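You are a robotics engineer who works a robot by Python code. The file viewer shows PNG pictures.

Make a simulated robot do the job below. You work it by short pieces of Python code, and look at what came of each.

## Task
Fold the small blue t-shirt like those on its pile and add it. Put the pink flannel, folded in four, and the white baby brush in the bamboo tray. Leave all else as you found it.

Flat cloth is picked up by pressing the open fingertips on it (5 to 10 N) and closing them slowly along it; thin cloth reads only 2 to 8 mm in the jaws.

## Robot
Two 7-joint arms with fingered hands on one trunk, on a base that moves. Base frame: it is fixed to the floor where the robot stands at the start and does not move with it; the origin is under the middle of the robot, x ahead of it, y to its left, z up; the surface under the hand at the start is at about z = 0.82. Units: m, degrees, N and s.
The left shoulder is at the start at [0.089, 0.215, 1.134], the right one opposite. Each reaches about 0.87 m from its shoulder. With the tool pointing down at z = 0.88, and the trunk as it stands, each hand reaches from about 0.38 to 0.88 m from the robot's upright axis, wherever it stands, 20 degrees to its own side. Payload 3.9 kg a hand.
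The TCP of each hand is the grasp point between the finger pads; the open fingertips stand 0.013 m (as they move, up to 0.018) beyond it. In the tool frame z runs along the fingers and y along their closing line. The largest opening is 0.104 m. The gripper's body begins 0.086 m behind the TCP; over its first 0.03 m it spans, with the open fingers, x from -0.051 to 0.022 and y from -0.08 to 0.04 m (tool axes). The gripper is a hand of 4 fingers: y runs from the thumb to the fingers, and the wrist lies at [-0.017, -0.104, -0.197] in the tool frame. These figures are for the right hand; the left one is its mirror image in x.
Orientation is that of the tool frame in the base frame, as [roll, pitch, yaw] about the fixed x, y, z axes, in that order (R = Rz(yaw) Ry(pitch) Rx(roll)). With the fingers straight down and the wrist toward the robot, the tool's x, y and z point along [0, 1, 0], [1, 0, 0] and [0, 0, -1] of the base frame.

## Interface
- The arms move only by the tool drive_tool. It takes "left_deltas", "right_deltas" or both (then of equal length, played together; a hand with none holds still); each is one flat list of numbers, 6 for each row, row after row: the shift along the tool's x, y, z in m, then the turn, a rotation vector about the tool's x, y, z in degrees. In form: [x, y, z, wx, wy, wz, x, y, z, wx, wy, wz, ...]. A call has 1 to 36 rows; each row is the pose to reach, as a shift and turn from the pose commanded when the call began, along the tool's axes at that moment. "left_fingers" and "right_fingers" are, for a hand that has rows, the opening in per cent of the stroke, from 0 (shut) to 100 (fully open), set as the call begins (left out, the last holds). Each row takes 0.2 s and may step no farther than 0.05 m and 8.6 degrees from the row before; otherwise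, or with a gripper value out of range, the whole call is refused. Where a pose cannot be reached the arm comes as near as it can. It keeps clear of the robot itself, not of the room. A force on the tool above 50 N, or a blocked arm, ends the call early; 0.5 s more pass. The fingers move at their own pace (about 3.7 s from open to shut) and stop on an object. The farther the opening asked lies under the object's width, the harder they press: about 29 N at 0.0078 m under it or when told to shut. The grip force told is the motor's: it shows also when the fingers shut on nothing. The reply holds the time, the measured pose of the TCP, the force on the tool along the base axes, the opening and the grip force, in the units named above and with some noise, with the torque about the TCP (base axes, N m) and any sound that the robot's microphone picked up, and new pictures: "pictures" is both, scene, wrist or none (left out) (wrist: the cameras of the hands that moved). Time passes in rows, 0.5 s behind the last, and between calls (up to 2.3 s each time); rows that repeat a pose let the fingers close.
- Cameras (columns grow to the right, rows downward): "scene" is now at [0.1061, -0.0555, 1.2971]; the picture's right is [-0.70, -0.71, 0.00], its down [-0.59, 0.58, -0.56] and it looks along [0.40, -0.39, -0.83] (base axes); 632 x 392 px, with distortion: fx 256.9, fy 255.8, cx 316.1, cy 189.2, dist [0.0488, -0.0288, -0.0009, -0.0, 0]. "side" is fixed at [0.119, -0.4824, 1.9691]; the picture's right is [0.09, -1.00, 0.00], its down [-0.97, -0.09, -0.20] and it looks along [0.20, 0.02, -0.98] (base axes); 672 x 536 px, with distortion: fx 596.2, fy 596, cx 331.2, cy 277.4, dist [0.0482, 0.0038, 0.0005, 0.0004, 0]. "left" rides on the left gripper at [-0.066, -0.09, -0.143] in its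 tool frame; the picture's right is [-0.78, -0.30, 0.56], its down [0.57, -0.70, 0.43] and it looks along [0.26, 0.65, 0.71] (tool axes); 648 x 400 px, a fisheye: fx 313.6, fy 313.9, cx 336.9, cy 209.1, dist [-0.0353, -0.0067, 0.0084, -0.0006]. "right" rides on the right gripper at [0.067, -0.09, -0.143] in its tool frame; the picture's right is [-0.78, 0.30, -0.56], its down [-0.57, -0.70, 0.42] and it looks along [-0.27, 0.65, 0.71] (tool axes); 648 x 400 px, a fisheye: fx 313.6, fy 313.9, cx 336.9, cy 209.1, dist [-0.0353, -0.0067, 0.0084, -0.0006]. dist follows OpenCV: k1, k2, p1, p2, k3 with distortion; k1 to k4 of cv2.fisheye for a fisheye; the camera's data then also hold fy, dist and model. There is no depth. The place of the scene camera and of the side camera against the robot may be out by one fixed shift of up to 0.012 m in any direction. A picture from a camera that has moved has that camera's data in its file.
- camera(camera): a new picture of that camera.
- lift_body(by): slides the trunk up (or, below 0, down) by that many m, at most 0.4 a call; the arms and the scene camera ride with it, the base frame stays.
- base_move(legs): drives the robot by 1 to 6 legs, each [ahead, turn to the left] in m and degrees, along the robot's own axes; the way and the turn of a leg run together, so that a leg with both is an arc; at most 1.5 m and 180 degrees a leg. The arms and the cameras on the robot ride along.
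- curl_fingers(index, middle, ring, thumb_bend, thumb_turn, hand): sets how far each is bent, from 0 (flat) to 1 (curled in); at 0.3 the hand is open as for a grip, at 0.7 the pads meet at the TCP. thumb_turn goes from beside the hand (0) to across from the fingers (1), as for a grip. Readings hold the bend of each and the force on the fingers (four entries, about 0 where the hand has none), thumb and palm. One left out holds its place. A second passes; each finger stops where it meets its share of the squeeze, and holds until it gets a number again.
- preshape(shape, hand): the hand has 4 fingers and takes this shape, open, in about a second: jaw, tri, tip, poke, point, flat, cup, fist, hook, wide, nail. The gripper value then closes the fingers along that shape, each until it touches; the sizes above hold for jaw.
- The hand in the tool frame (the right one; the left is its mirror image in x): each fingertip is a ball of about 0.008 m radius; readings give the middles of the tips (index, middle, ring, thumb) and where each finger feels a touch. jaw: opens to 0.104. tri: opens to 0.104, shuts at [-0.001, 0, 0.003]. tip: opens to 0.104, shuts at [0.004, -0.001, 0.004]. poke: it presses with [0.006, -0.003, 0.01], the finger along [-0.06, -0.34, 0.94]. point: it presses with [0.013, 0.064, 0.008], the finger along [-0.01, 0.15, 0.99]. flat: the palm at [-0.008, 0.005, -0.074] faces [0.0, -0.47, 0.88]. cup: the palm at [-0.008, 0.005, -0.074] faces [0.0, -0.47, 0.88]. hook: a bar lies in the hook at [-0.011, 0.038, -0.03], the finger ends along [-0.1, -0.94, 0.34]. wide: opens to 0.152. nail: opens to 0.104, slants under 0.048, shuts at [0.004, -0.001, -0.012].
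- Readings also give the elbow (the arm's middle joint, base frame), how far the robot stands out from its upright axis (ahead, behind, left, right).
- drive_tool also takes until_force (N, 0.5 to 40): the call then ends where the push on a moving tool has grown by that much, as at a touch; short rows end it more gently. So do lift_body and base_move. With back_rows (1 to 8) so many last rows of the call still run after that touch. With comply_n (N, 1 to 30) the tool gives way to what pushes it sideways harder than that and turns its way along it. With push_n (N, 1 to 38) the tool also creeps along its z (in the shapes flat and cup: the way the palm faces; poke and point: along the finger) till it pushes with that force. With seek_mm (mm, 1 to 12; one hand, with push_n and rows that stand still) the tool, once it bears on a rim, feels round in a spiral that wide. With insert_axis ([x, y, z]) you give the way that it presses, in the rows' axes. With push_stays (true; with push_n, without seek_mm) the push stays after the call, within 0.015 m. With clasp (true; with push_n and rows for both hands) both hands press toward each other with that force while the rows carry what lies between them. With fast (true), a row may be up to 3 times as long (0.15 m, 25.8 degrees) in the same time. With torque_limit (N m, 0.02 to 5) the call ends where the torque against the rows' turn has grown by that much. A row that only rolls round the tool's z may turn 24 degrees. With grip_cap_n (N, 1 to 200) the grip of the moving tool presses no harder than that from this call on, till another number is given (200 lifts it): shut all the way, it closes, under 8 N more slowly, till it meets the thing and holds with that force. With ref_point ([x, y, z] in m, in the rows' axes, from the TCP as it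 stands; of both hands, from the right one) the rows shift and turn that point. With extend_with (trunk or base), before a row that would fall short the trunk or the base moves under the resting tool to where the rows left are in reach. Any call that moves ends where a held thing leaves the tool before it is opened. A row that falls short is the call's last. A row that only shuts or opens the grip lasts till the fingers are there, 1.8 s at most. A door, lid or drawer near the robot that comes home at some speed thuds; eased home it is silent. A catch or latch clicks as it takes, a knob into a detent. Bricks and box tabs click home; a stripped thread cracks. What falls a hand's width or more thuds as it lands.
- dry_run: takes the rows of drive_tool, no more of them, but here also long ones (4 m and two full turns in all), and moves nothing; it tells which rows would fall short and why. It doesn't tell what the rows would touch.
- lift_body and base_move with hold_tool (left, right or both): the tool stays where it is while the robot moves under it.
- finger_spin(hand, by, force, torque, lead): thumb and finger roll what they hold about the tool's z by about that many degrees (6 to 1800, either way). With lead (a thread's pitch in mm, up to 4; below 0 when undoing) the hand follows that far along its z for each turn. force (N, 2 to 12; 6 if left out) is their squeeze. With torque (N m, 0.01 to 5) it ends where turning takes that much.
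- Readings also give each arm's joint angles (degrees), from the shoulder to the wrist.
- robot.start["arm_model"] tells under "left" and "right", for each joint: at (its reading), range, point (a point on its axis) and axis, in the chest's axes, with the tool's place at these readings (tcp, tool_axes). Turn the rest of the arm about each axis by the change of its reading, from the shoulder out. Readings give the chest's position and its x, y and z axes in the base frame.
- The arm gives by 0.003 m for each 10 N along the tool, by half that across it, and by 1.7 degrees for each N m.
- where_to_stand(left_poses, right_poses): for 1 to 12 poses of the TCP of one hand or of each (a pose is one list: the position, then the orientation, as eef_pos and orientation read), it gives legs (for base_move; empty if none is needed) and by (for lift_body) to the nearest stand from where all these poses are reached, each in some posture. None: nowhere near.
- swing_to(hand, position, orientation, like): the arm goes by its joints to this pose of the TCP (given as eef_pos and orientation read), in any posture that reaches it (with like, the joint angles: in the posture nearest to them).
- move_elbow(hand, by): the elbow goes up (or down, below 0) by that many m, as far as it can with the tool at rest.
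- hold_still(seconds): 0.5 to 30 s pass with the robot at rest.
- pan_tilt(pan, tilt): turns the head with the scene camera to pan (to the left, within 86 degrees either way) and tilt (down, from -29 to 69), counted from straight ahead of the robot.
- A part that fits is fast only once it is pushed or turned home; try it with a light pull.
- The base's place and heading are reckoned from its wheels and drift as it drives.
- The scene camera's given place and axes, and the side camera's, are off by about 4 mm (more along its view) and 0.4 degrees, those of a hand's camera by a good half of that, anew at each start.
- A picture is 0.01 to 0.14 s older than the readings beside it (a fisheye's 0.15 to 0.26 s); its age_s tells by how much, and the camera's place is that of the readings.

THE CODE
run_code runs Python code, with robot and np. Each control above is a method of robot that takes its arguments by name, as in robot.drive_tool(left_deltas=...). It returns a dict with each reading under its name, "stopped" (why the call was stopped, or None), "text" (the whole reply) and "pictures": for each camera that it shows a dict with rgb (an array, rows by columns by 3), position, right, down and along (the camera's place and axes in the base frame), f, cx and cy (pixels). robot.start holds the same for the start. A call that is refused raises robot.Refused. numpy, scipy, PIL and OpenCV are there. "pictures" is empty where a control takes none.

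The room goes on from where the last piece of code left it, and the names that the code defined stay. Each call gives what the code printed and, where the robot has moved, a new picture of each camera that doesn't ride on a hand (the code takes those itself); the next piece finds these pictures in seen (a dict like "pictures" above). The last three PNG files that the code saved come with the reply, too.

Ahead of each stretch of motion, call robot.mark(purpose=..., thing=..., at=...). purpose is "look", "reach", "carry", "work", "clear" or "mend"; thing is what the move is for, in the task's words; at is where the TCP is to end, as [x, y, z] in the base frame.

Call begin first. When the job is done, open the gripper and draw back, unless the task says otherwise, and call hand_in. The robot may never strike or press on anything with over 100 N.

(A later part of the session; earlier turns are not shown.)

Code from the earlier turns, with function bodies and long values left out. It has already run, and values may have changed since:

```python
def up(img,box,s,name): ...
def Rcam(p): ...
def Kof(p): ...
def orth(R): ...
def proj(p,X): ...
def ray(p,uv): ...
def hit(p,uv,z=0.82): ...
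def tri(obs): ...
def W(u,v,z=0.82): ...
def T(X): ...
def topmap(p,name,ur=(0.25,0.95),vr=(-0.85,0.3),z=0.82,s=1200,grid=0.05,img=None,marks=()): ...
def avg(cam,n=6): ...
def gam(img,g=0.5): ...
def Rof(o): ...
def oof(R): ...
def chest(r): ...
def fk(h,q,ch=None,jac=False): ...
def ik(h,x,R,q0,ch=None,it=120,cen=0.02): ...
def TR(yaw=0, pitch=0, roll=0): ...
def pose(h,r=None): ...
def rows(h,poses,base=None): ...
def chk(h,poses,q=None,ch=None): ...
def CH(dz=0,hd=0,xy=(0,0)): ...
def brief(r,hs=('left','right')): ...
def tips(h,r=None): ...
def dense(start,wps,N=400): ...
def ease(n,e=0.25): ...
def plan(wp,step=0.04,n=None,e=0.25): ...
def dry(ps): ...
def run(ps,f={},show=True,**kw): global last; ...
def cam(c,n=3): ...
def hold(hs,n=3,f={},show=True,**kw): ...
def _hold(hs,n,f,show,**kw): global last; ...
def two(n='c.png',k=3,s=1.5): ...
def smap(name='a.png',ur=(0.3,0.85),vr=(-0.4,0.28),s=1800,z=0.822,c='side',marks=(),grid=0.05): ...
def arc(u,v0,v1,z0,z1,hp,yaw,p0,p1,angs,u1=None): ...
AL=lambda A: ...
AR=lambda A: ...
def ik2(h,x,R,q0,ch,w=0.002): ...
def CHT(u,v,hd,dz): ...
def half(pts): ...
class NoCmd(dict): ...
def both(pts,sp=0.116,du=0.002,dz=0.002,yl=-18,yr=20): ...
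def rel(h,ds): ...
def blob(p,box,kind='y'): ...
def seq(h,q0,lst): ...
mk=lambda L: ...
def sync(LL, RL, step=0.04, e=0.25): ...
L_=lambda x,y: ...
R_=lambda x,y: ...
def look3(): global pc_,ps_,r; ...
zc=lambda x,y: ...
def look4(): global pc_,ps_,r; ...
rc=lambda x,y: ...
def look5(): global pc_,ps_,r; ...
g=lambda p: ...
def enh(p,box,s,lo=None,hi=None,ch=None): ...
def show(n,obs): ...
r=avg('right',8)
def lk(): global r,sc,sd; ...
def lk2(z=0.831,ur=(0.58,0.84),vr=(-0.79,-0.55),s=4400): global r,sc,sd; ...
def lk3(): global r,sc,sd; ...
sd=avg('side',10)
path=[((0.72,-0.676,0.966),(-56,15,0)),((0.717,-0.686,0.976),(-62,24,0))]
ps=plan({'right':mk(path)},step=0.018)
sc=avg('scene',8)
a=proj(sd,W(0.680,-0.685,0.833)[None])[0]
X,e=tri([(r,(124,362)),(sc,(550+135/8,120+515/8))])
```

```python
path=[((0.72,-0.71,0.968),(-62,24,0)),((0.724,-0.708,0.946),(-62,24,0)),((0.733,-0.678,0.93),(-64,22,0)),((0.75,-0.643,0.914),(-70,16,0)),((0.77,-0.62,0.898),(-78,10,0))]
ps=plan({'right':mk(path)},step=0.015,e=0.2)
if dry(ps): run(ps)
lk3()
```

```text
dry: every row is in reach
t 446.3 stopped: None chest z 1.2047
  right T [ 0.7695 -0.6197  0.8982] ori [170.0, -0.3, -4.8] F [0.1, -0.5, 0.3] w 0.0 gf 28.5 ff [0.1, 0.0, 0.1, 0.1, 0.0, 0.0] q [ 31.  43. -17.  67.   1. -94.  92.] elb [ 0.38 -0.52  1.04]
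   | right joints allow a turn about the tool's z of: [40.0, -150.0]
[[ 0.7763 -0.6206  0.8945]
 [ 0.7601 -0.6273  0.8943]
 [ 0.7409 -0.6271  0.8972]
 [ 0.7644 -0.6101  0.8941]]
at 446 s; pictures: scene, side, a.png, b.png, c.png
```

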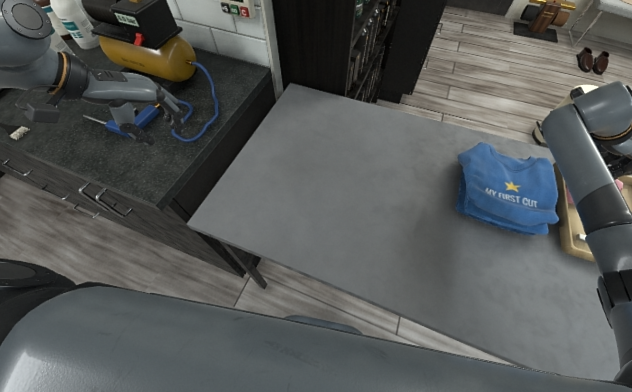

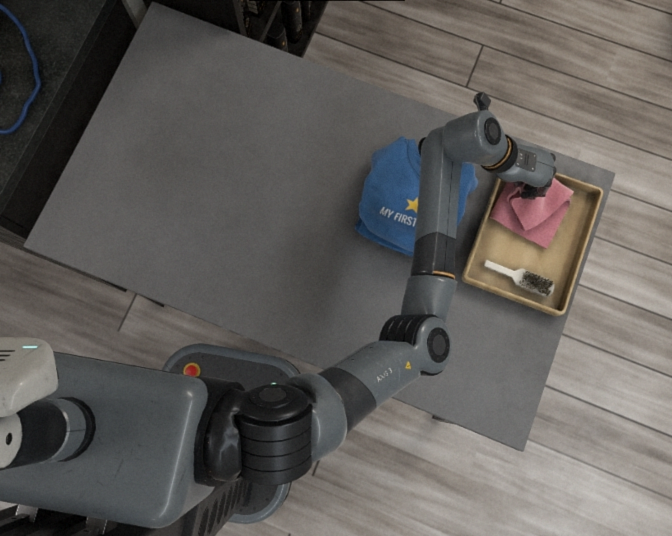

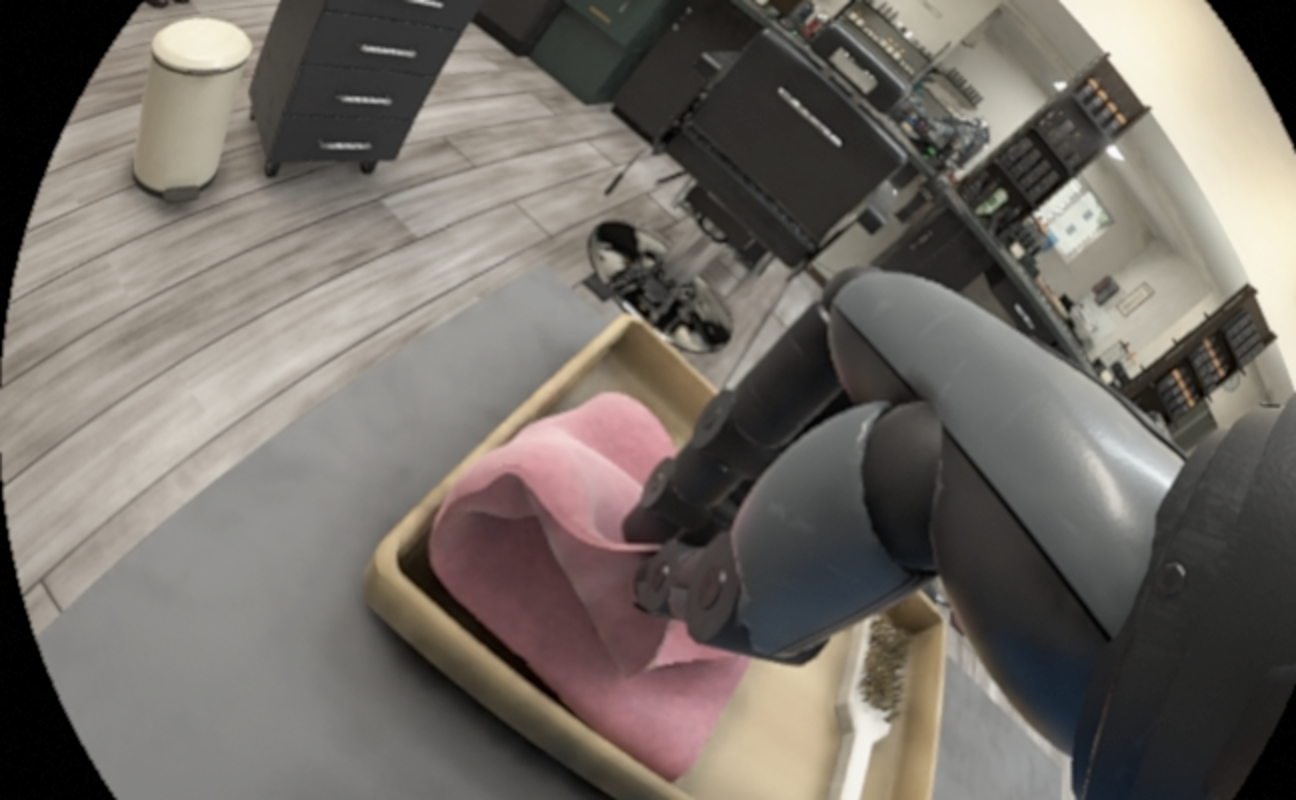

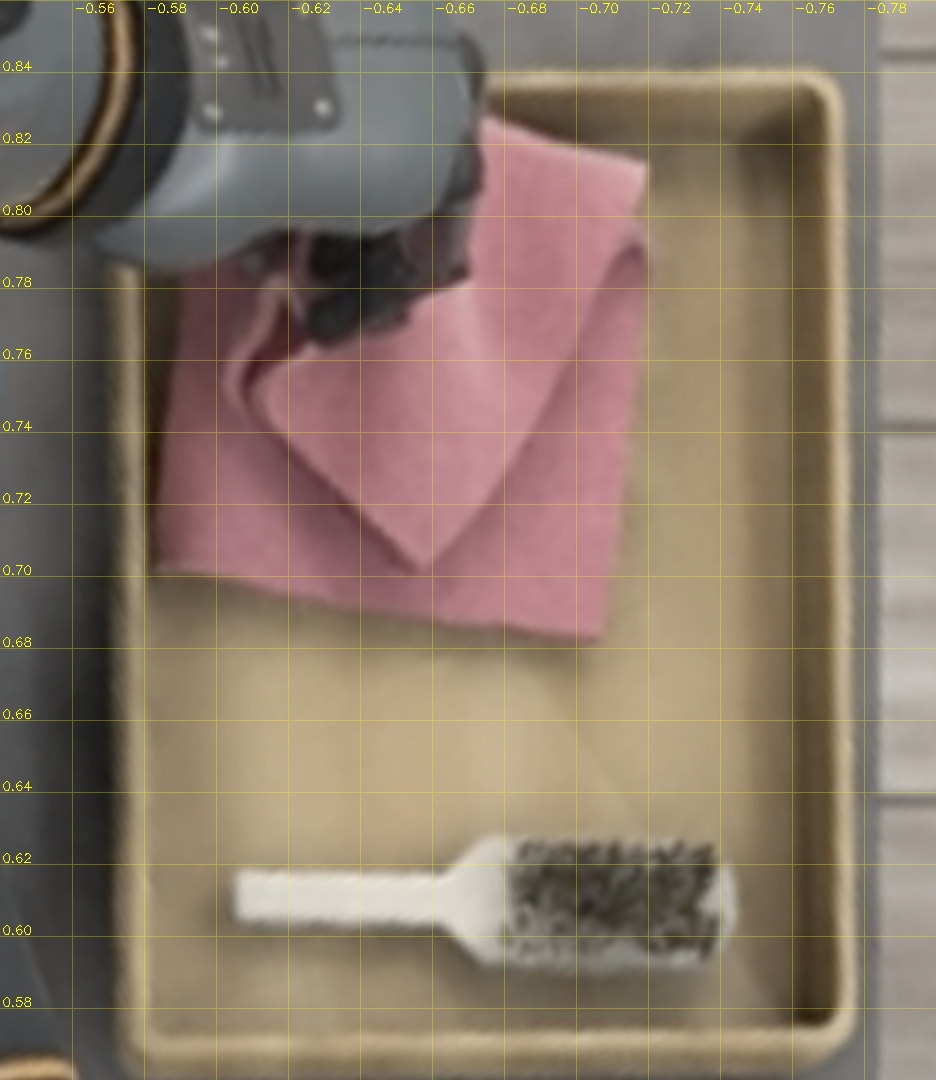

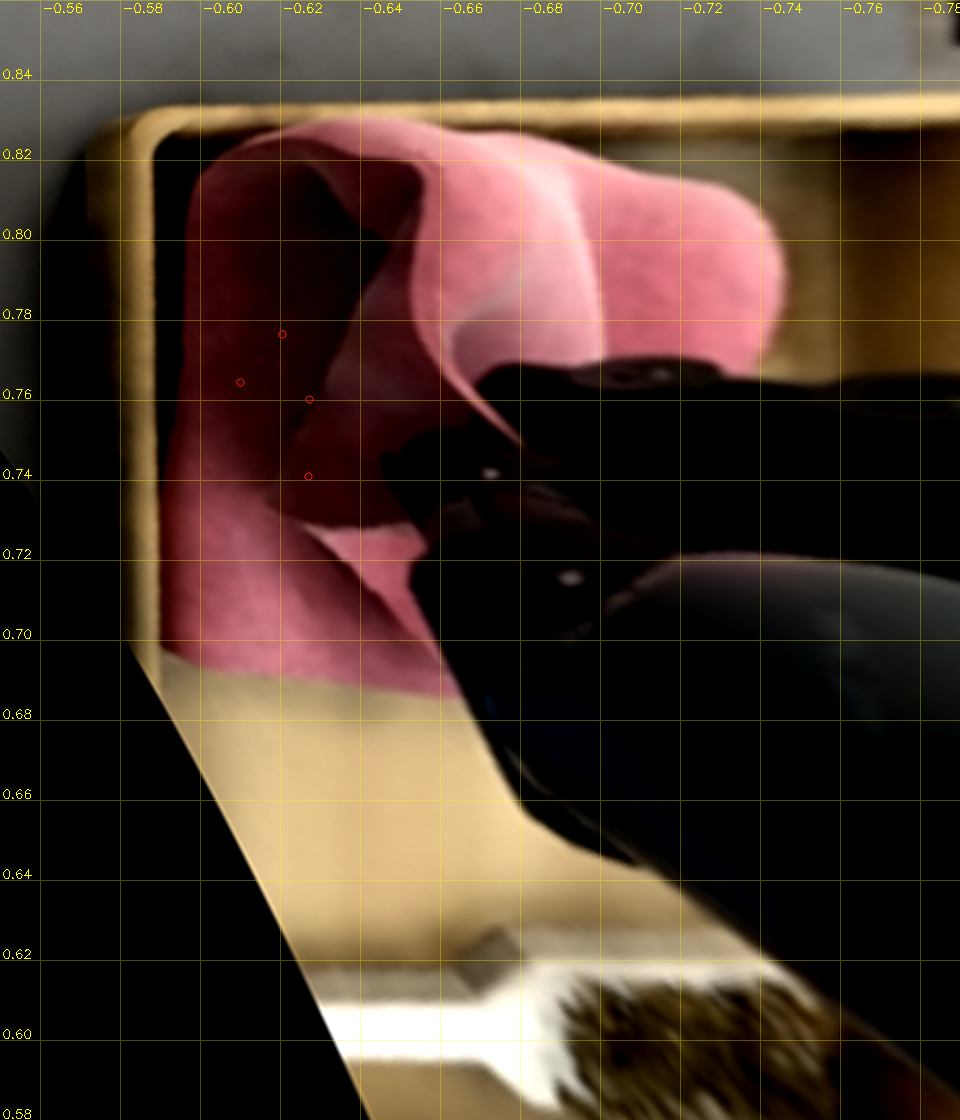

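```python
path=[((0.757,-0.606,0.89),(-85,8,0)),((0.735,-0.598,0.875),(-93,4,0)),((0.722,-0.602,0.862),(-98,2,0))]
ps=plan({'right':mk(path)},step=0.012,e=0.2)
if dry(ps): run(ps)
lk3()
```

```text
dry: every row is in reach
t 449.3 stopped: None chest z 1.2047
  right T [ 0.7221 -0.6027  0.8624] ori [177.8, 0.2, -24.6] F [0.4, -0.5, 0.2] w 0.0 gf 29.3 ff [0.0, 0.1, 0.0, 0.0, 0.1, 0.1] q [  30.   37.  -10.   66.    2. -106.  105.] elb [ 0.38 -0.5   1.02]
   | right joints allow a turn about the tool's z of: [40.0, -180.0]
[[ 0.7281 -0.6053  0.8583]
 [ 0.7107 -0.6061  0.8579]
 [ 0.6926 -0.5999  0.8615]
 [ 0.7192 -0.5921  0.8596]]
at 449 s; pictures: scene, side, a.png, b.png, c.png
```

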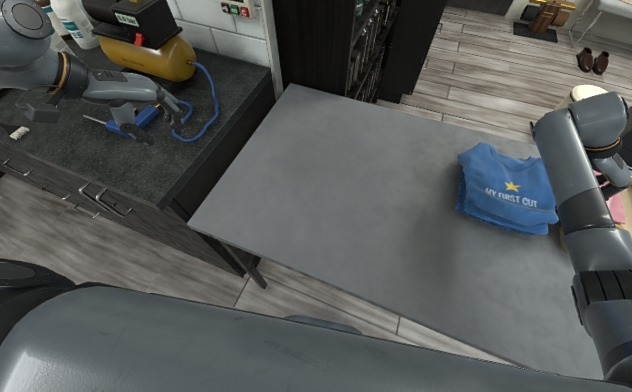

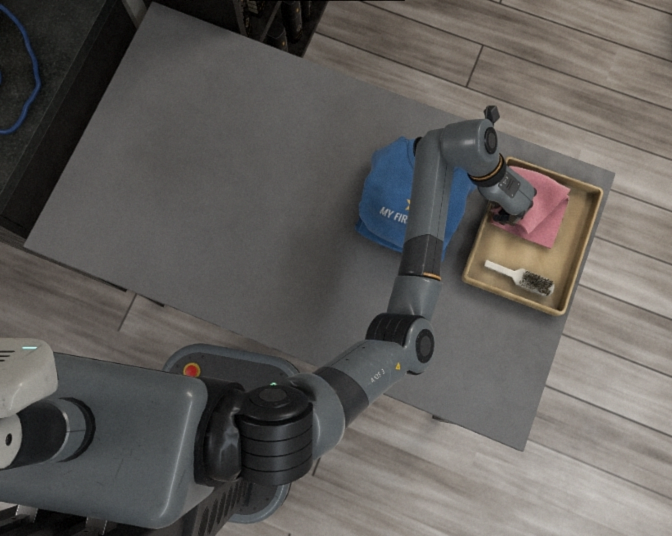

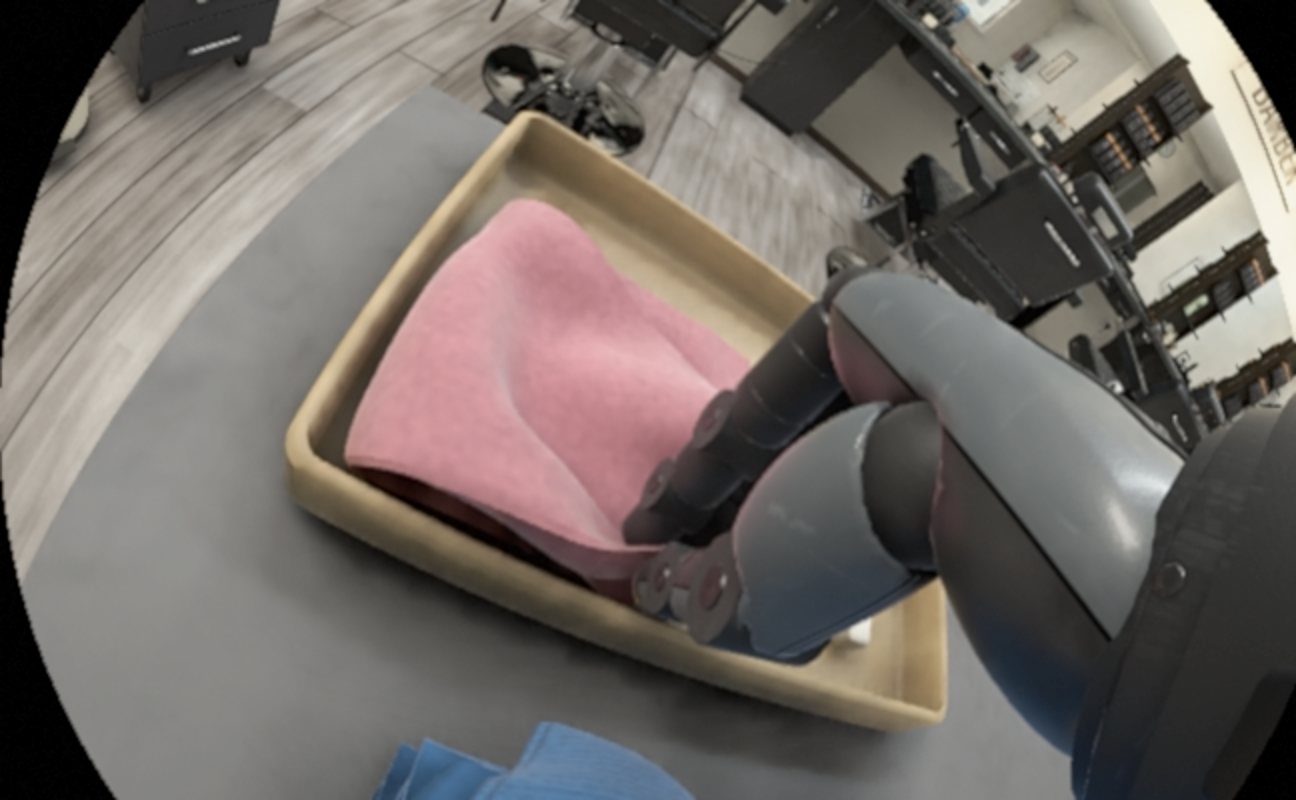

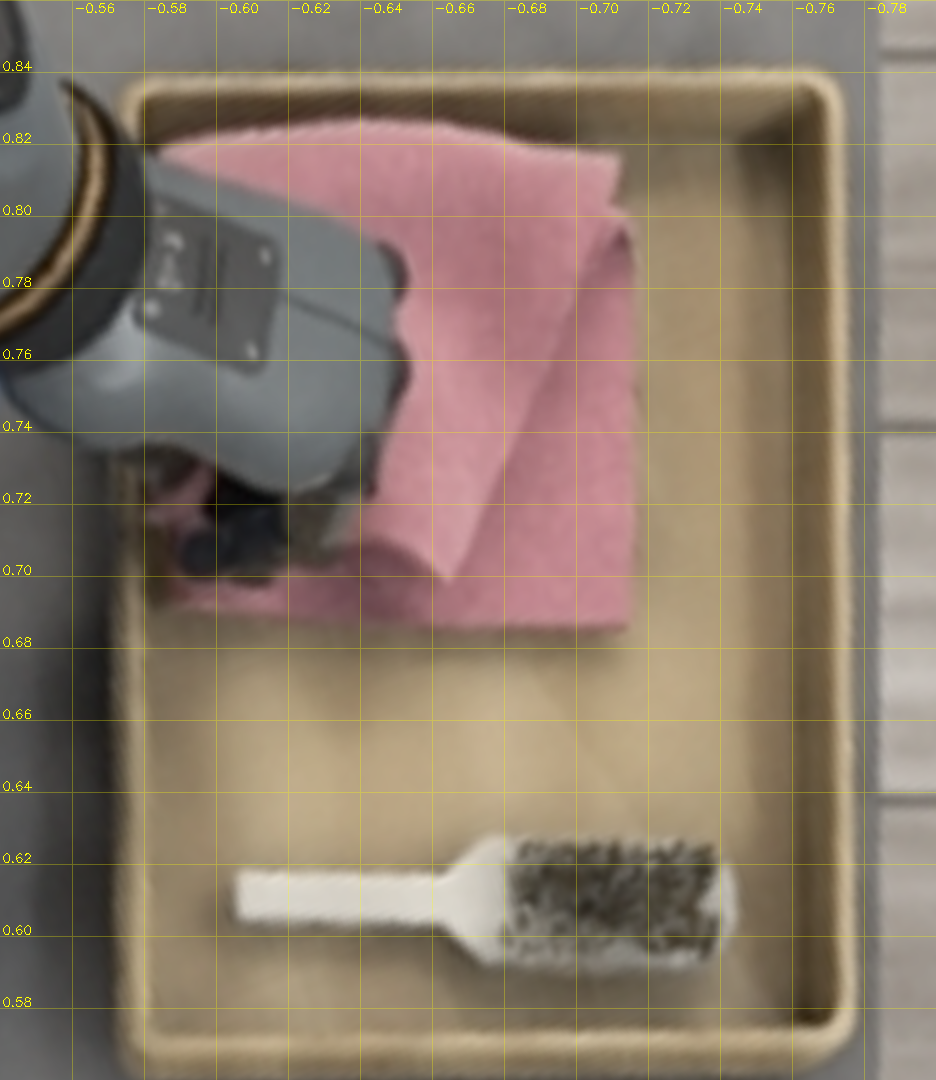

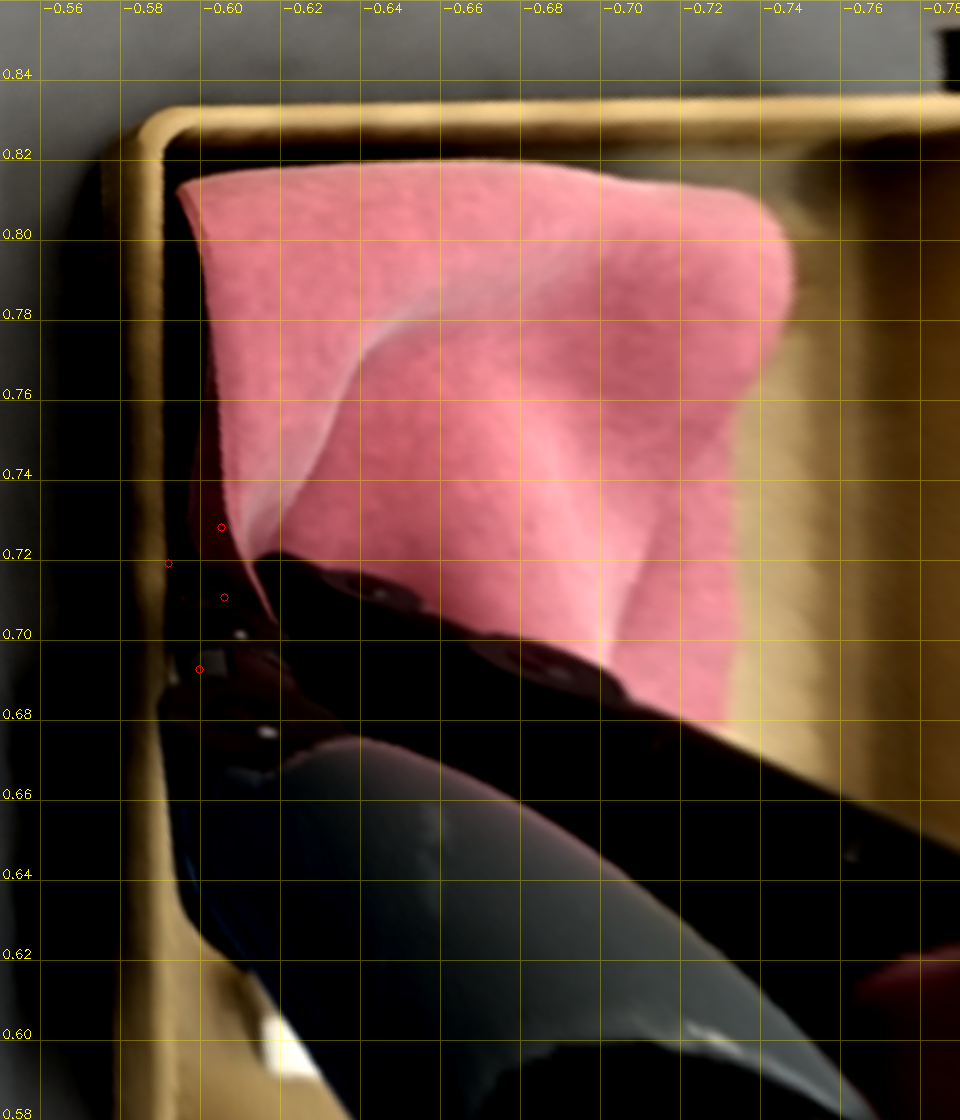

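```python
lk3()
print(pose('right')); print(tips('right'))
```

```text
[[ 0.7281 -0.6053  0.8583]
 [ 0.7107 -0.6061  0.8579]
 [ 0.6926 -0.5999  0.8615]
 [ 0.7192 -0.5921  0.8596]]
(array([ 0.5184, -0.7848,  0.8624]), array([[ 0.9092, -0.4159, -0.0192],
       [-0.4163, -0.9086, -0.0335],
       [-0.0035,  0.0384, -0.9993]]))
[[ 0.7281 -0.6053  0.8583]
 [ 0.7107 -0.6061  0.8579]
 [ 0.6926 -0.5999  0.8615]
 [ 0.7192 -0.5921  0.8596]]
at 449 s; pictures: a.png, b.png, c.png
```

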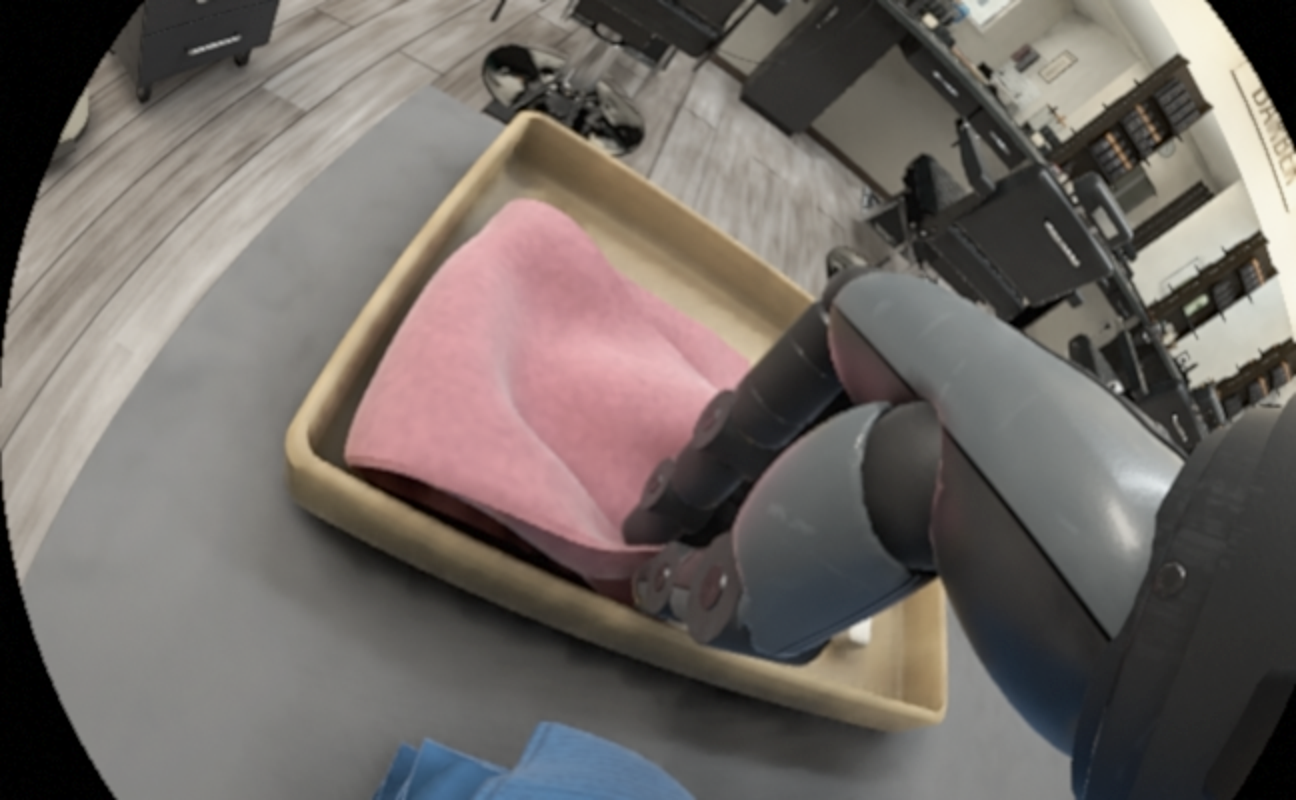

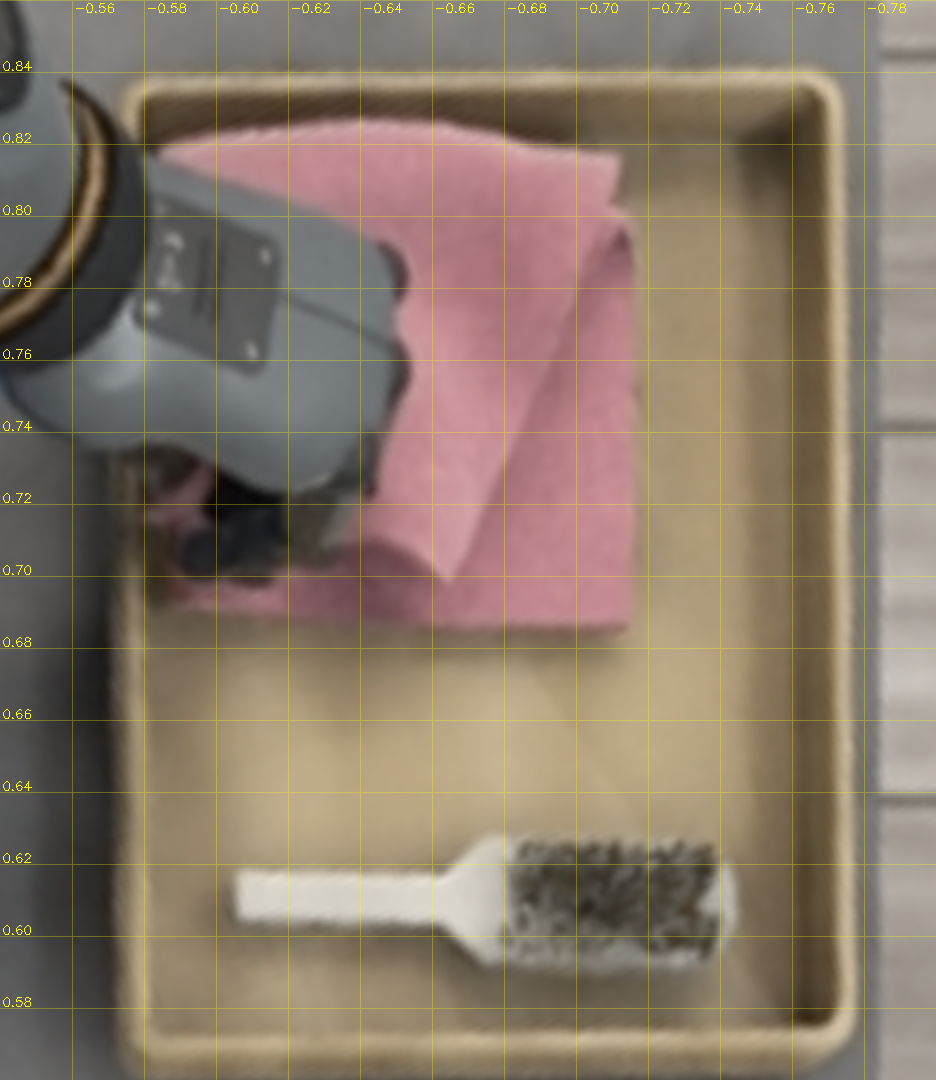

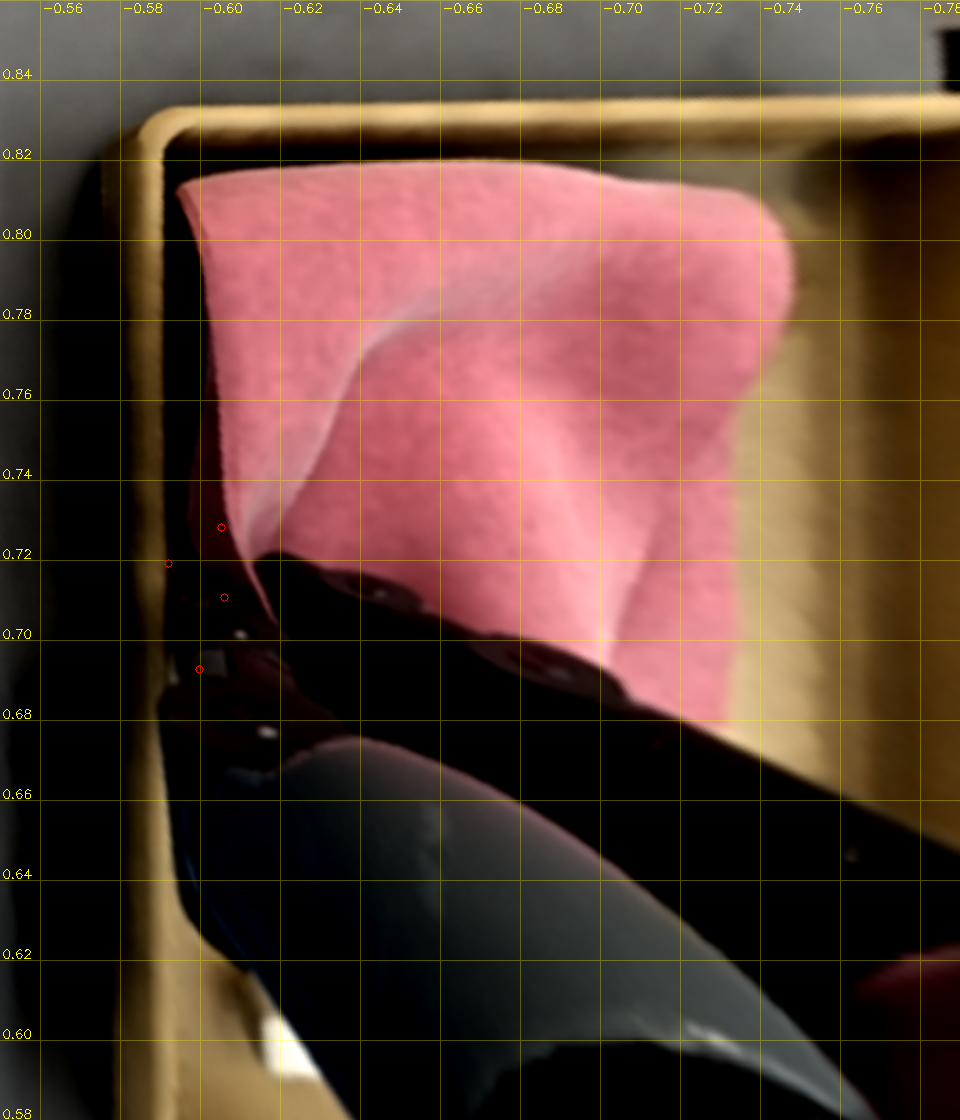

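```python
robot.mark(purpose="work",thing="pink flannel",at=list(W(0.72,-0.63,0.89)))
L=[(0.721,-0.600,0.863),(0.720,-0.597,0.865),(0.720,-0.594,0.867),(0.720,-0.591,0.870),(0.720,-0.589,0.875),(0.720,-0.590,0.882),(0.720,-0.596,0.888),(0.72,-0.608,0.892),(0.72,-0.62,0.893),(0.72,-0.628,0.893)]
ps={'right':mk([(p,(-98,2,0)) for p in L])}
if dry(ps): run(ps,{'right':42}); lk3()
```

```text
dry: every row is in reach
t 451.8 stopped: None chest z 1.204
  right T [ 0.7201 -0.6283  0.8934] ori [178.2, 0.1, -24.6] F [0.2, -0.1, -0.1] w 0.0449 gf 0.1 ff [0.0, 0.0, 0.1, 0.0, 0.0, 0.0] q [  29.   41.   -8.   68.    4. -108.  102.] elb [ 0.38 -0.52  1.03]
   | right joints allow a turn about the tool's z of: [40.0, -170.0]
[[ 0.725  -0.6596  0.8898]
 [ 0.7047 -0.6567  0.8902]
 [ 0.6836 -0.6538  0.8946]
 [ 0.7253 -0.5971  0.8895]]
at 452 s; pictures: scene, side, a.png, b.png, c.png
```

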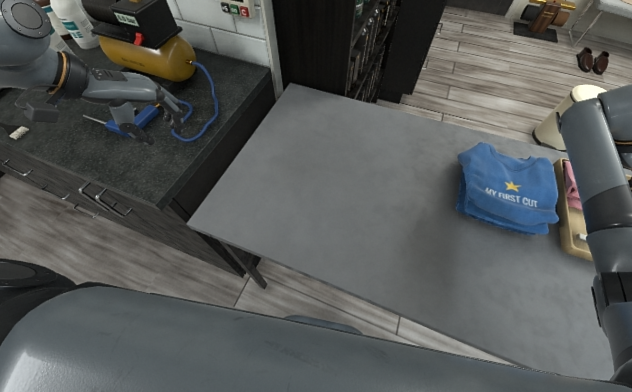

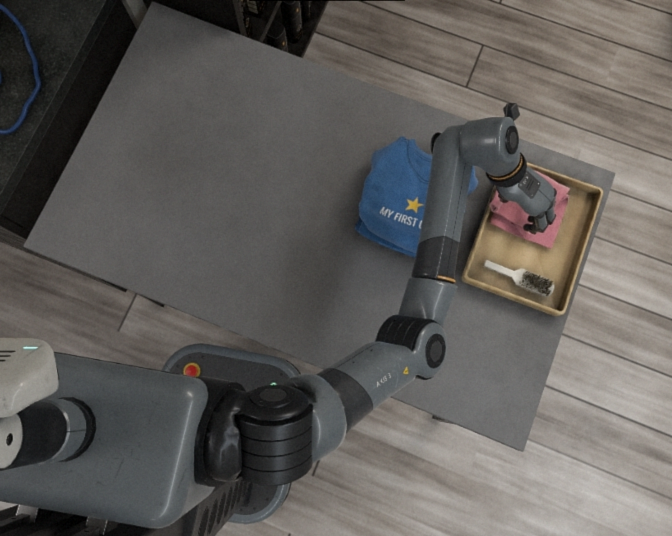

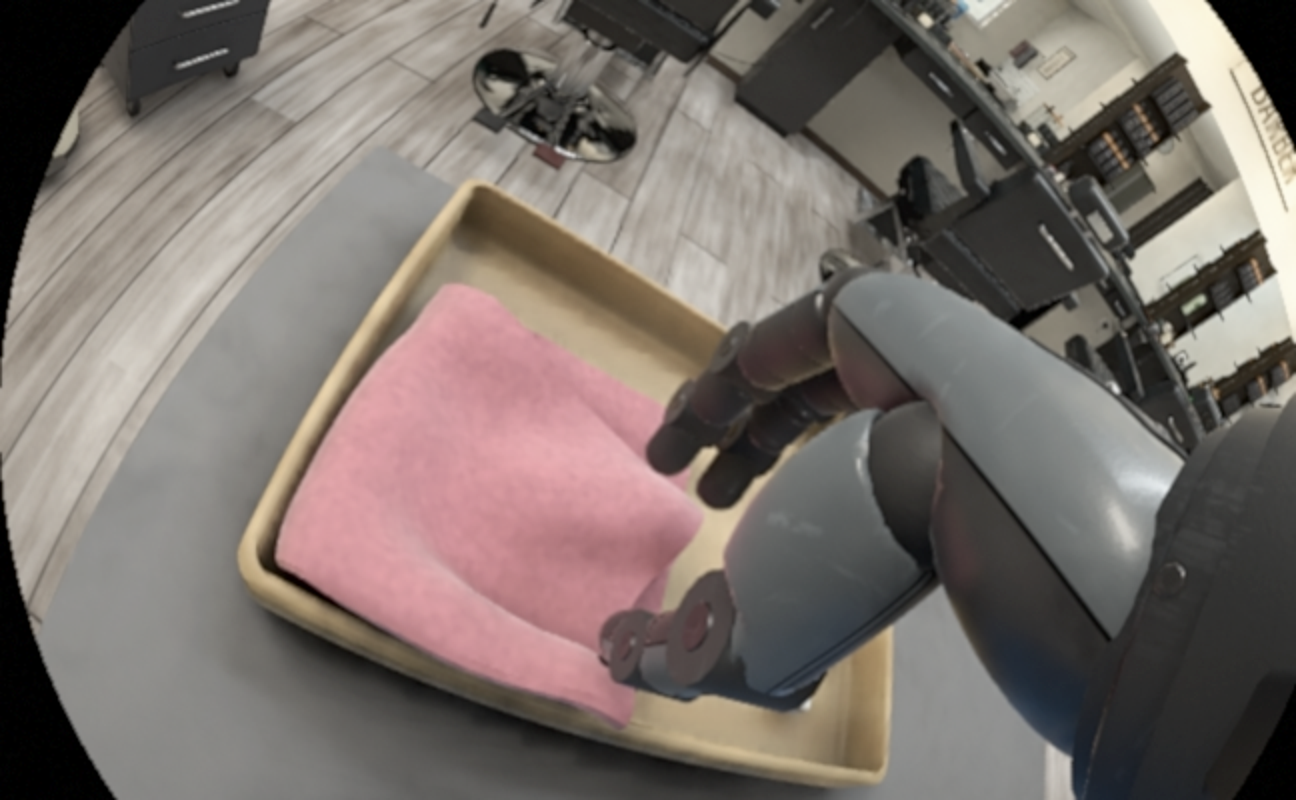

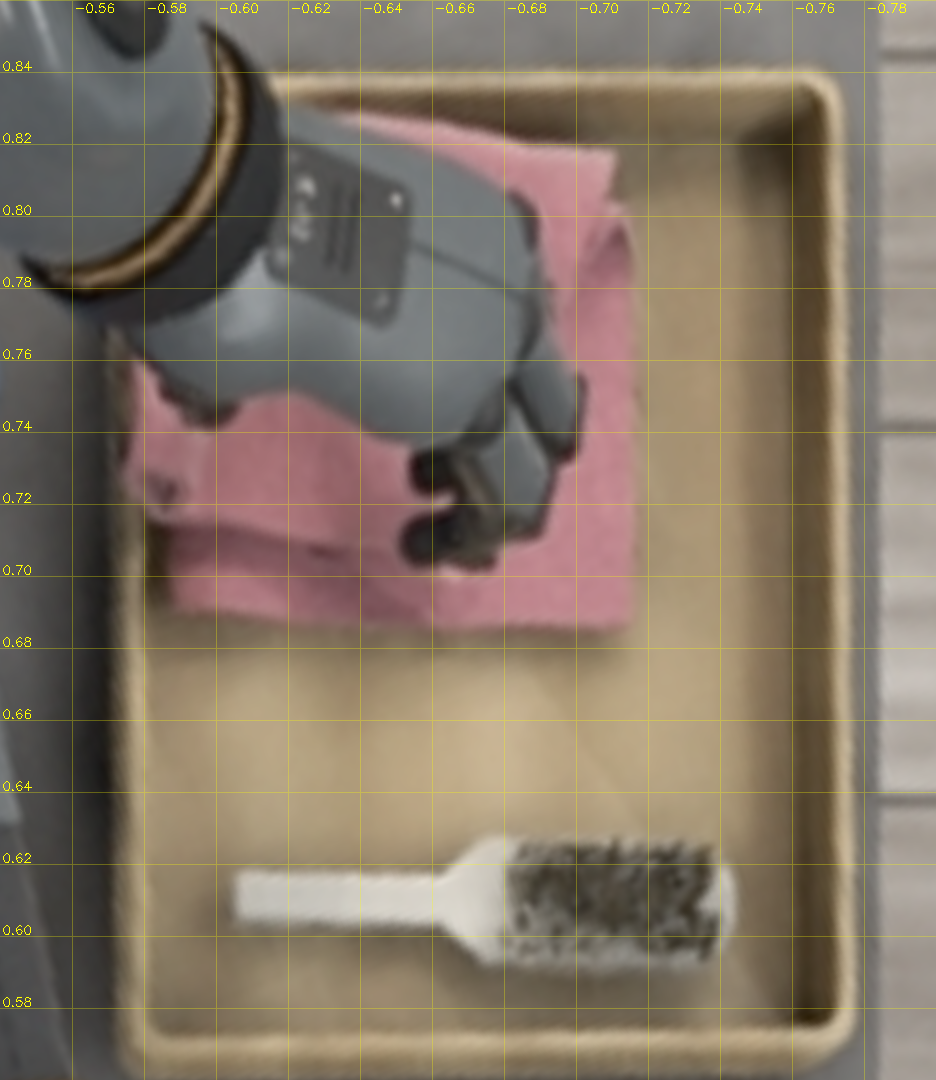

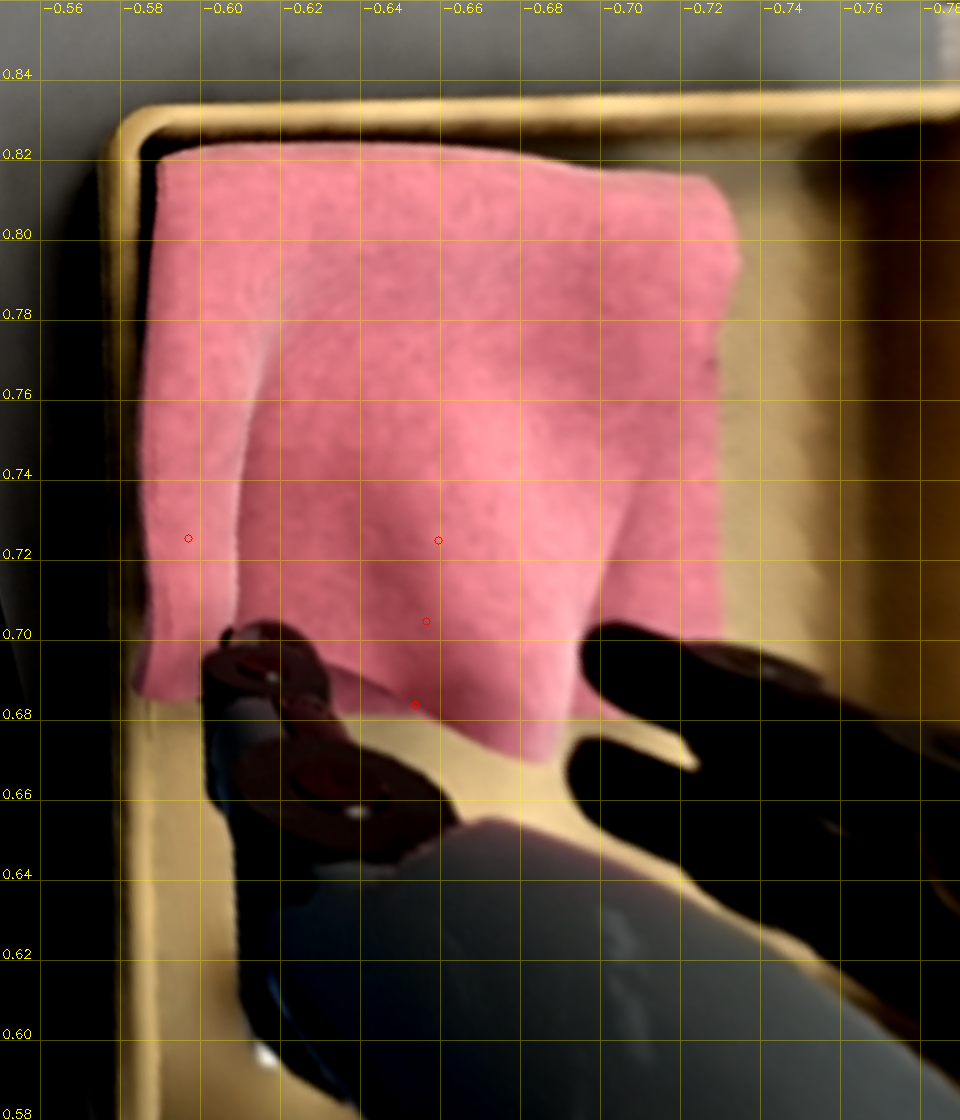

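```python
enh(r,(130,130,390,380),5).save('a.png')
sd=avg('side',16)
enh(sd,(480,160,590,260),11).save('b.png')
sc=avg('scene',8); enh(sc,(540,140,620,240),10).save('c.png')
```

```text
at 452 s; pictures: a.png, b.png, c.png
```

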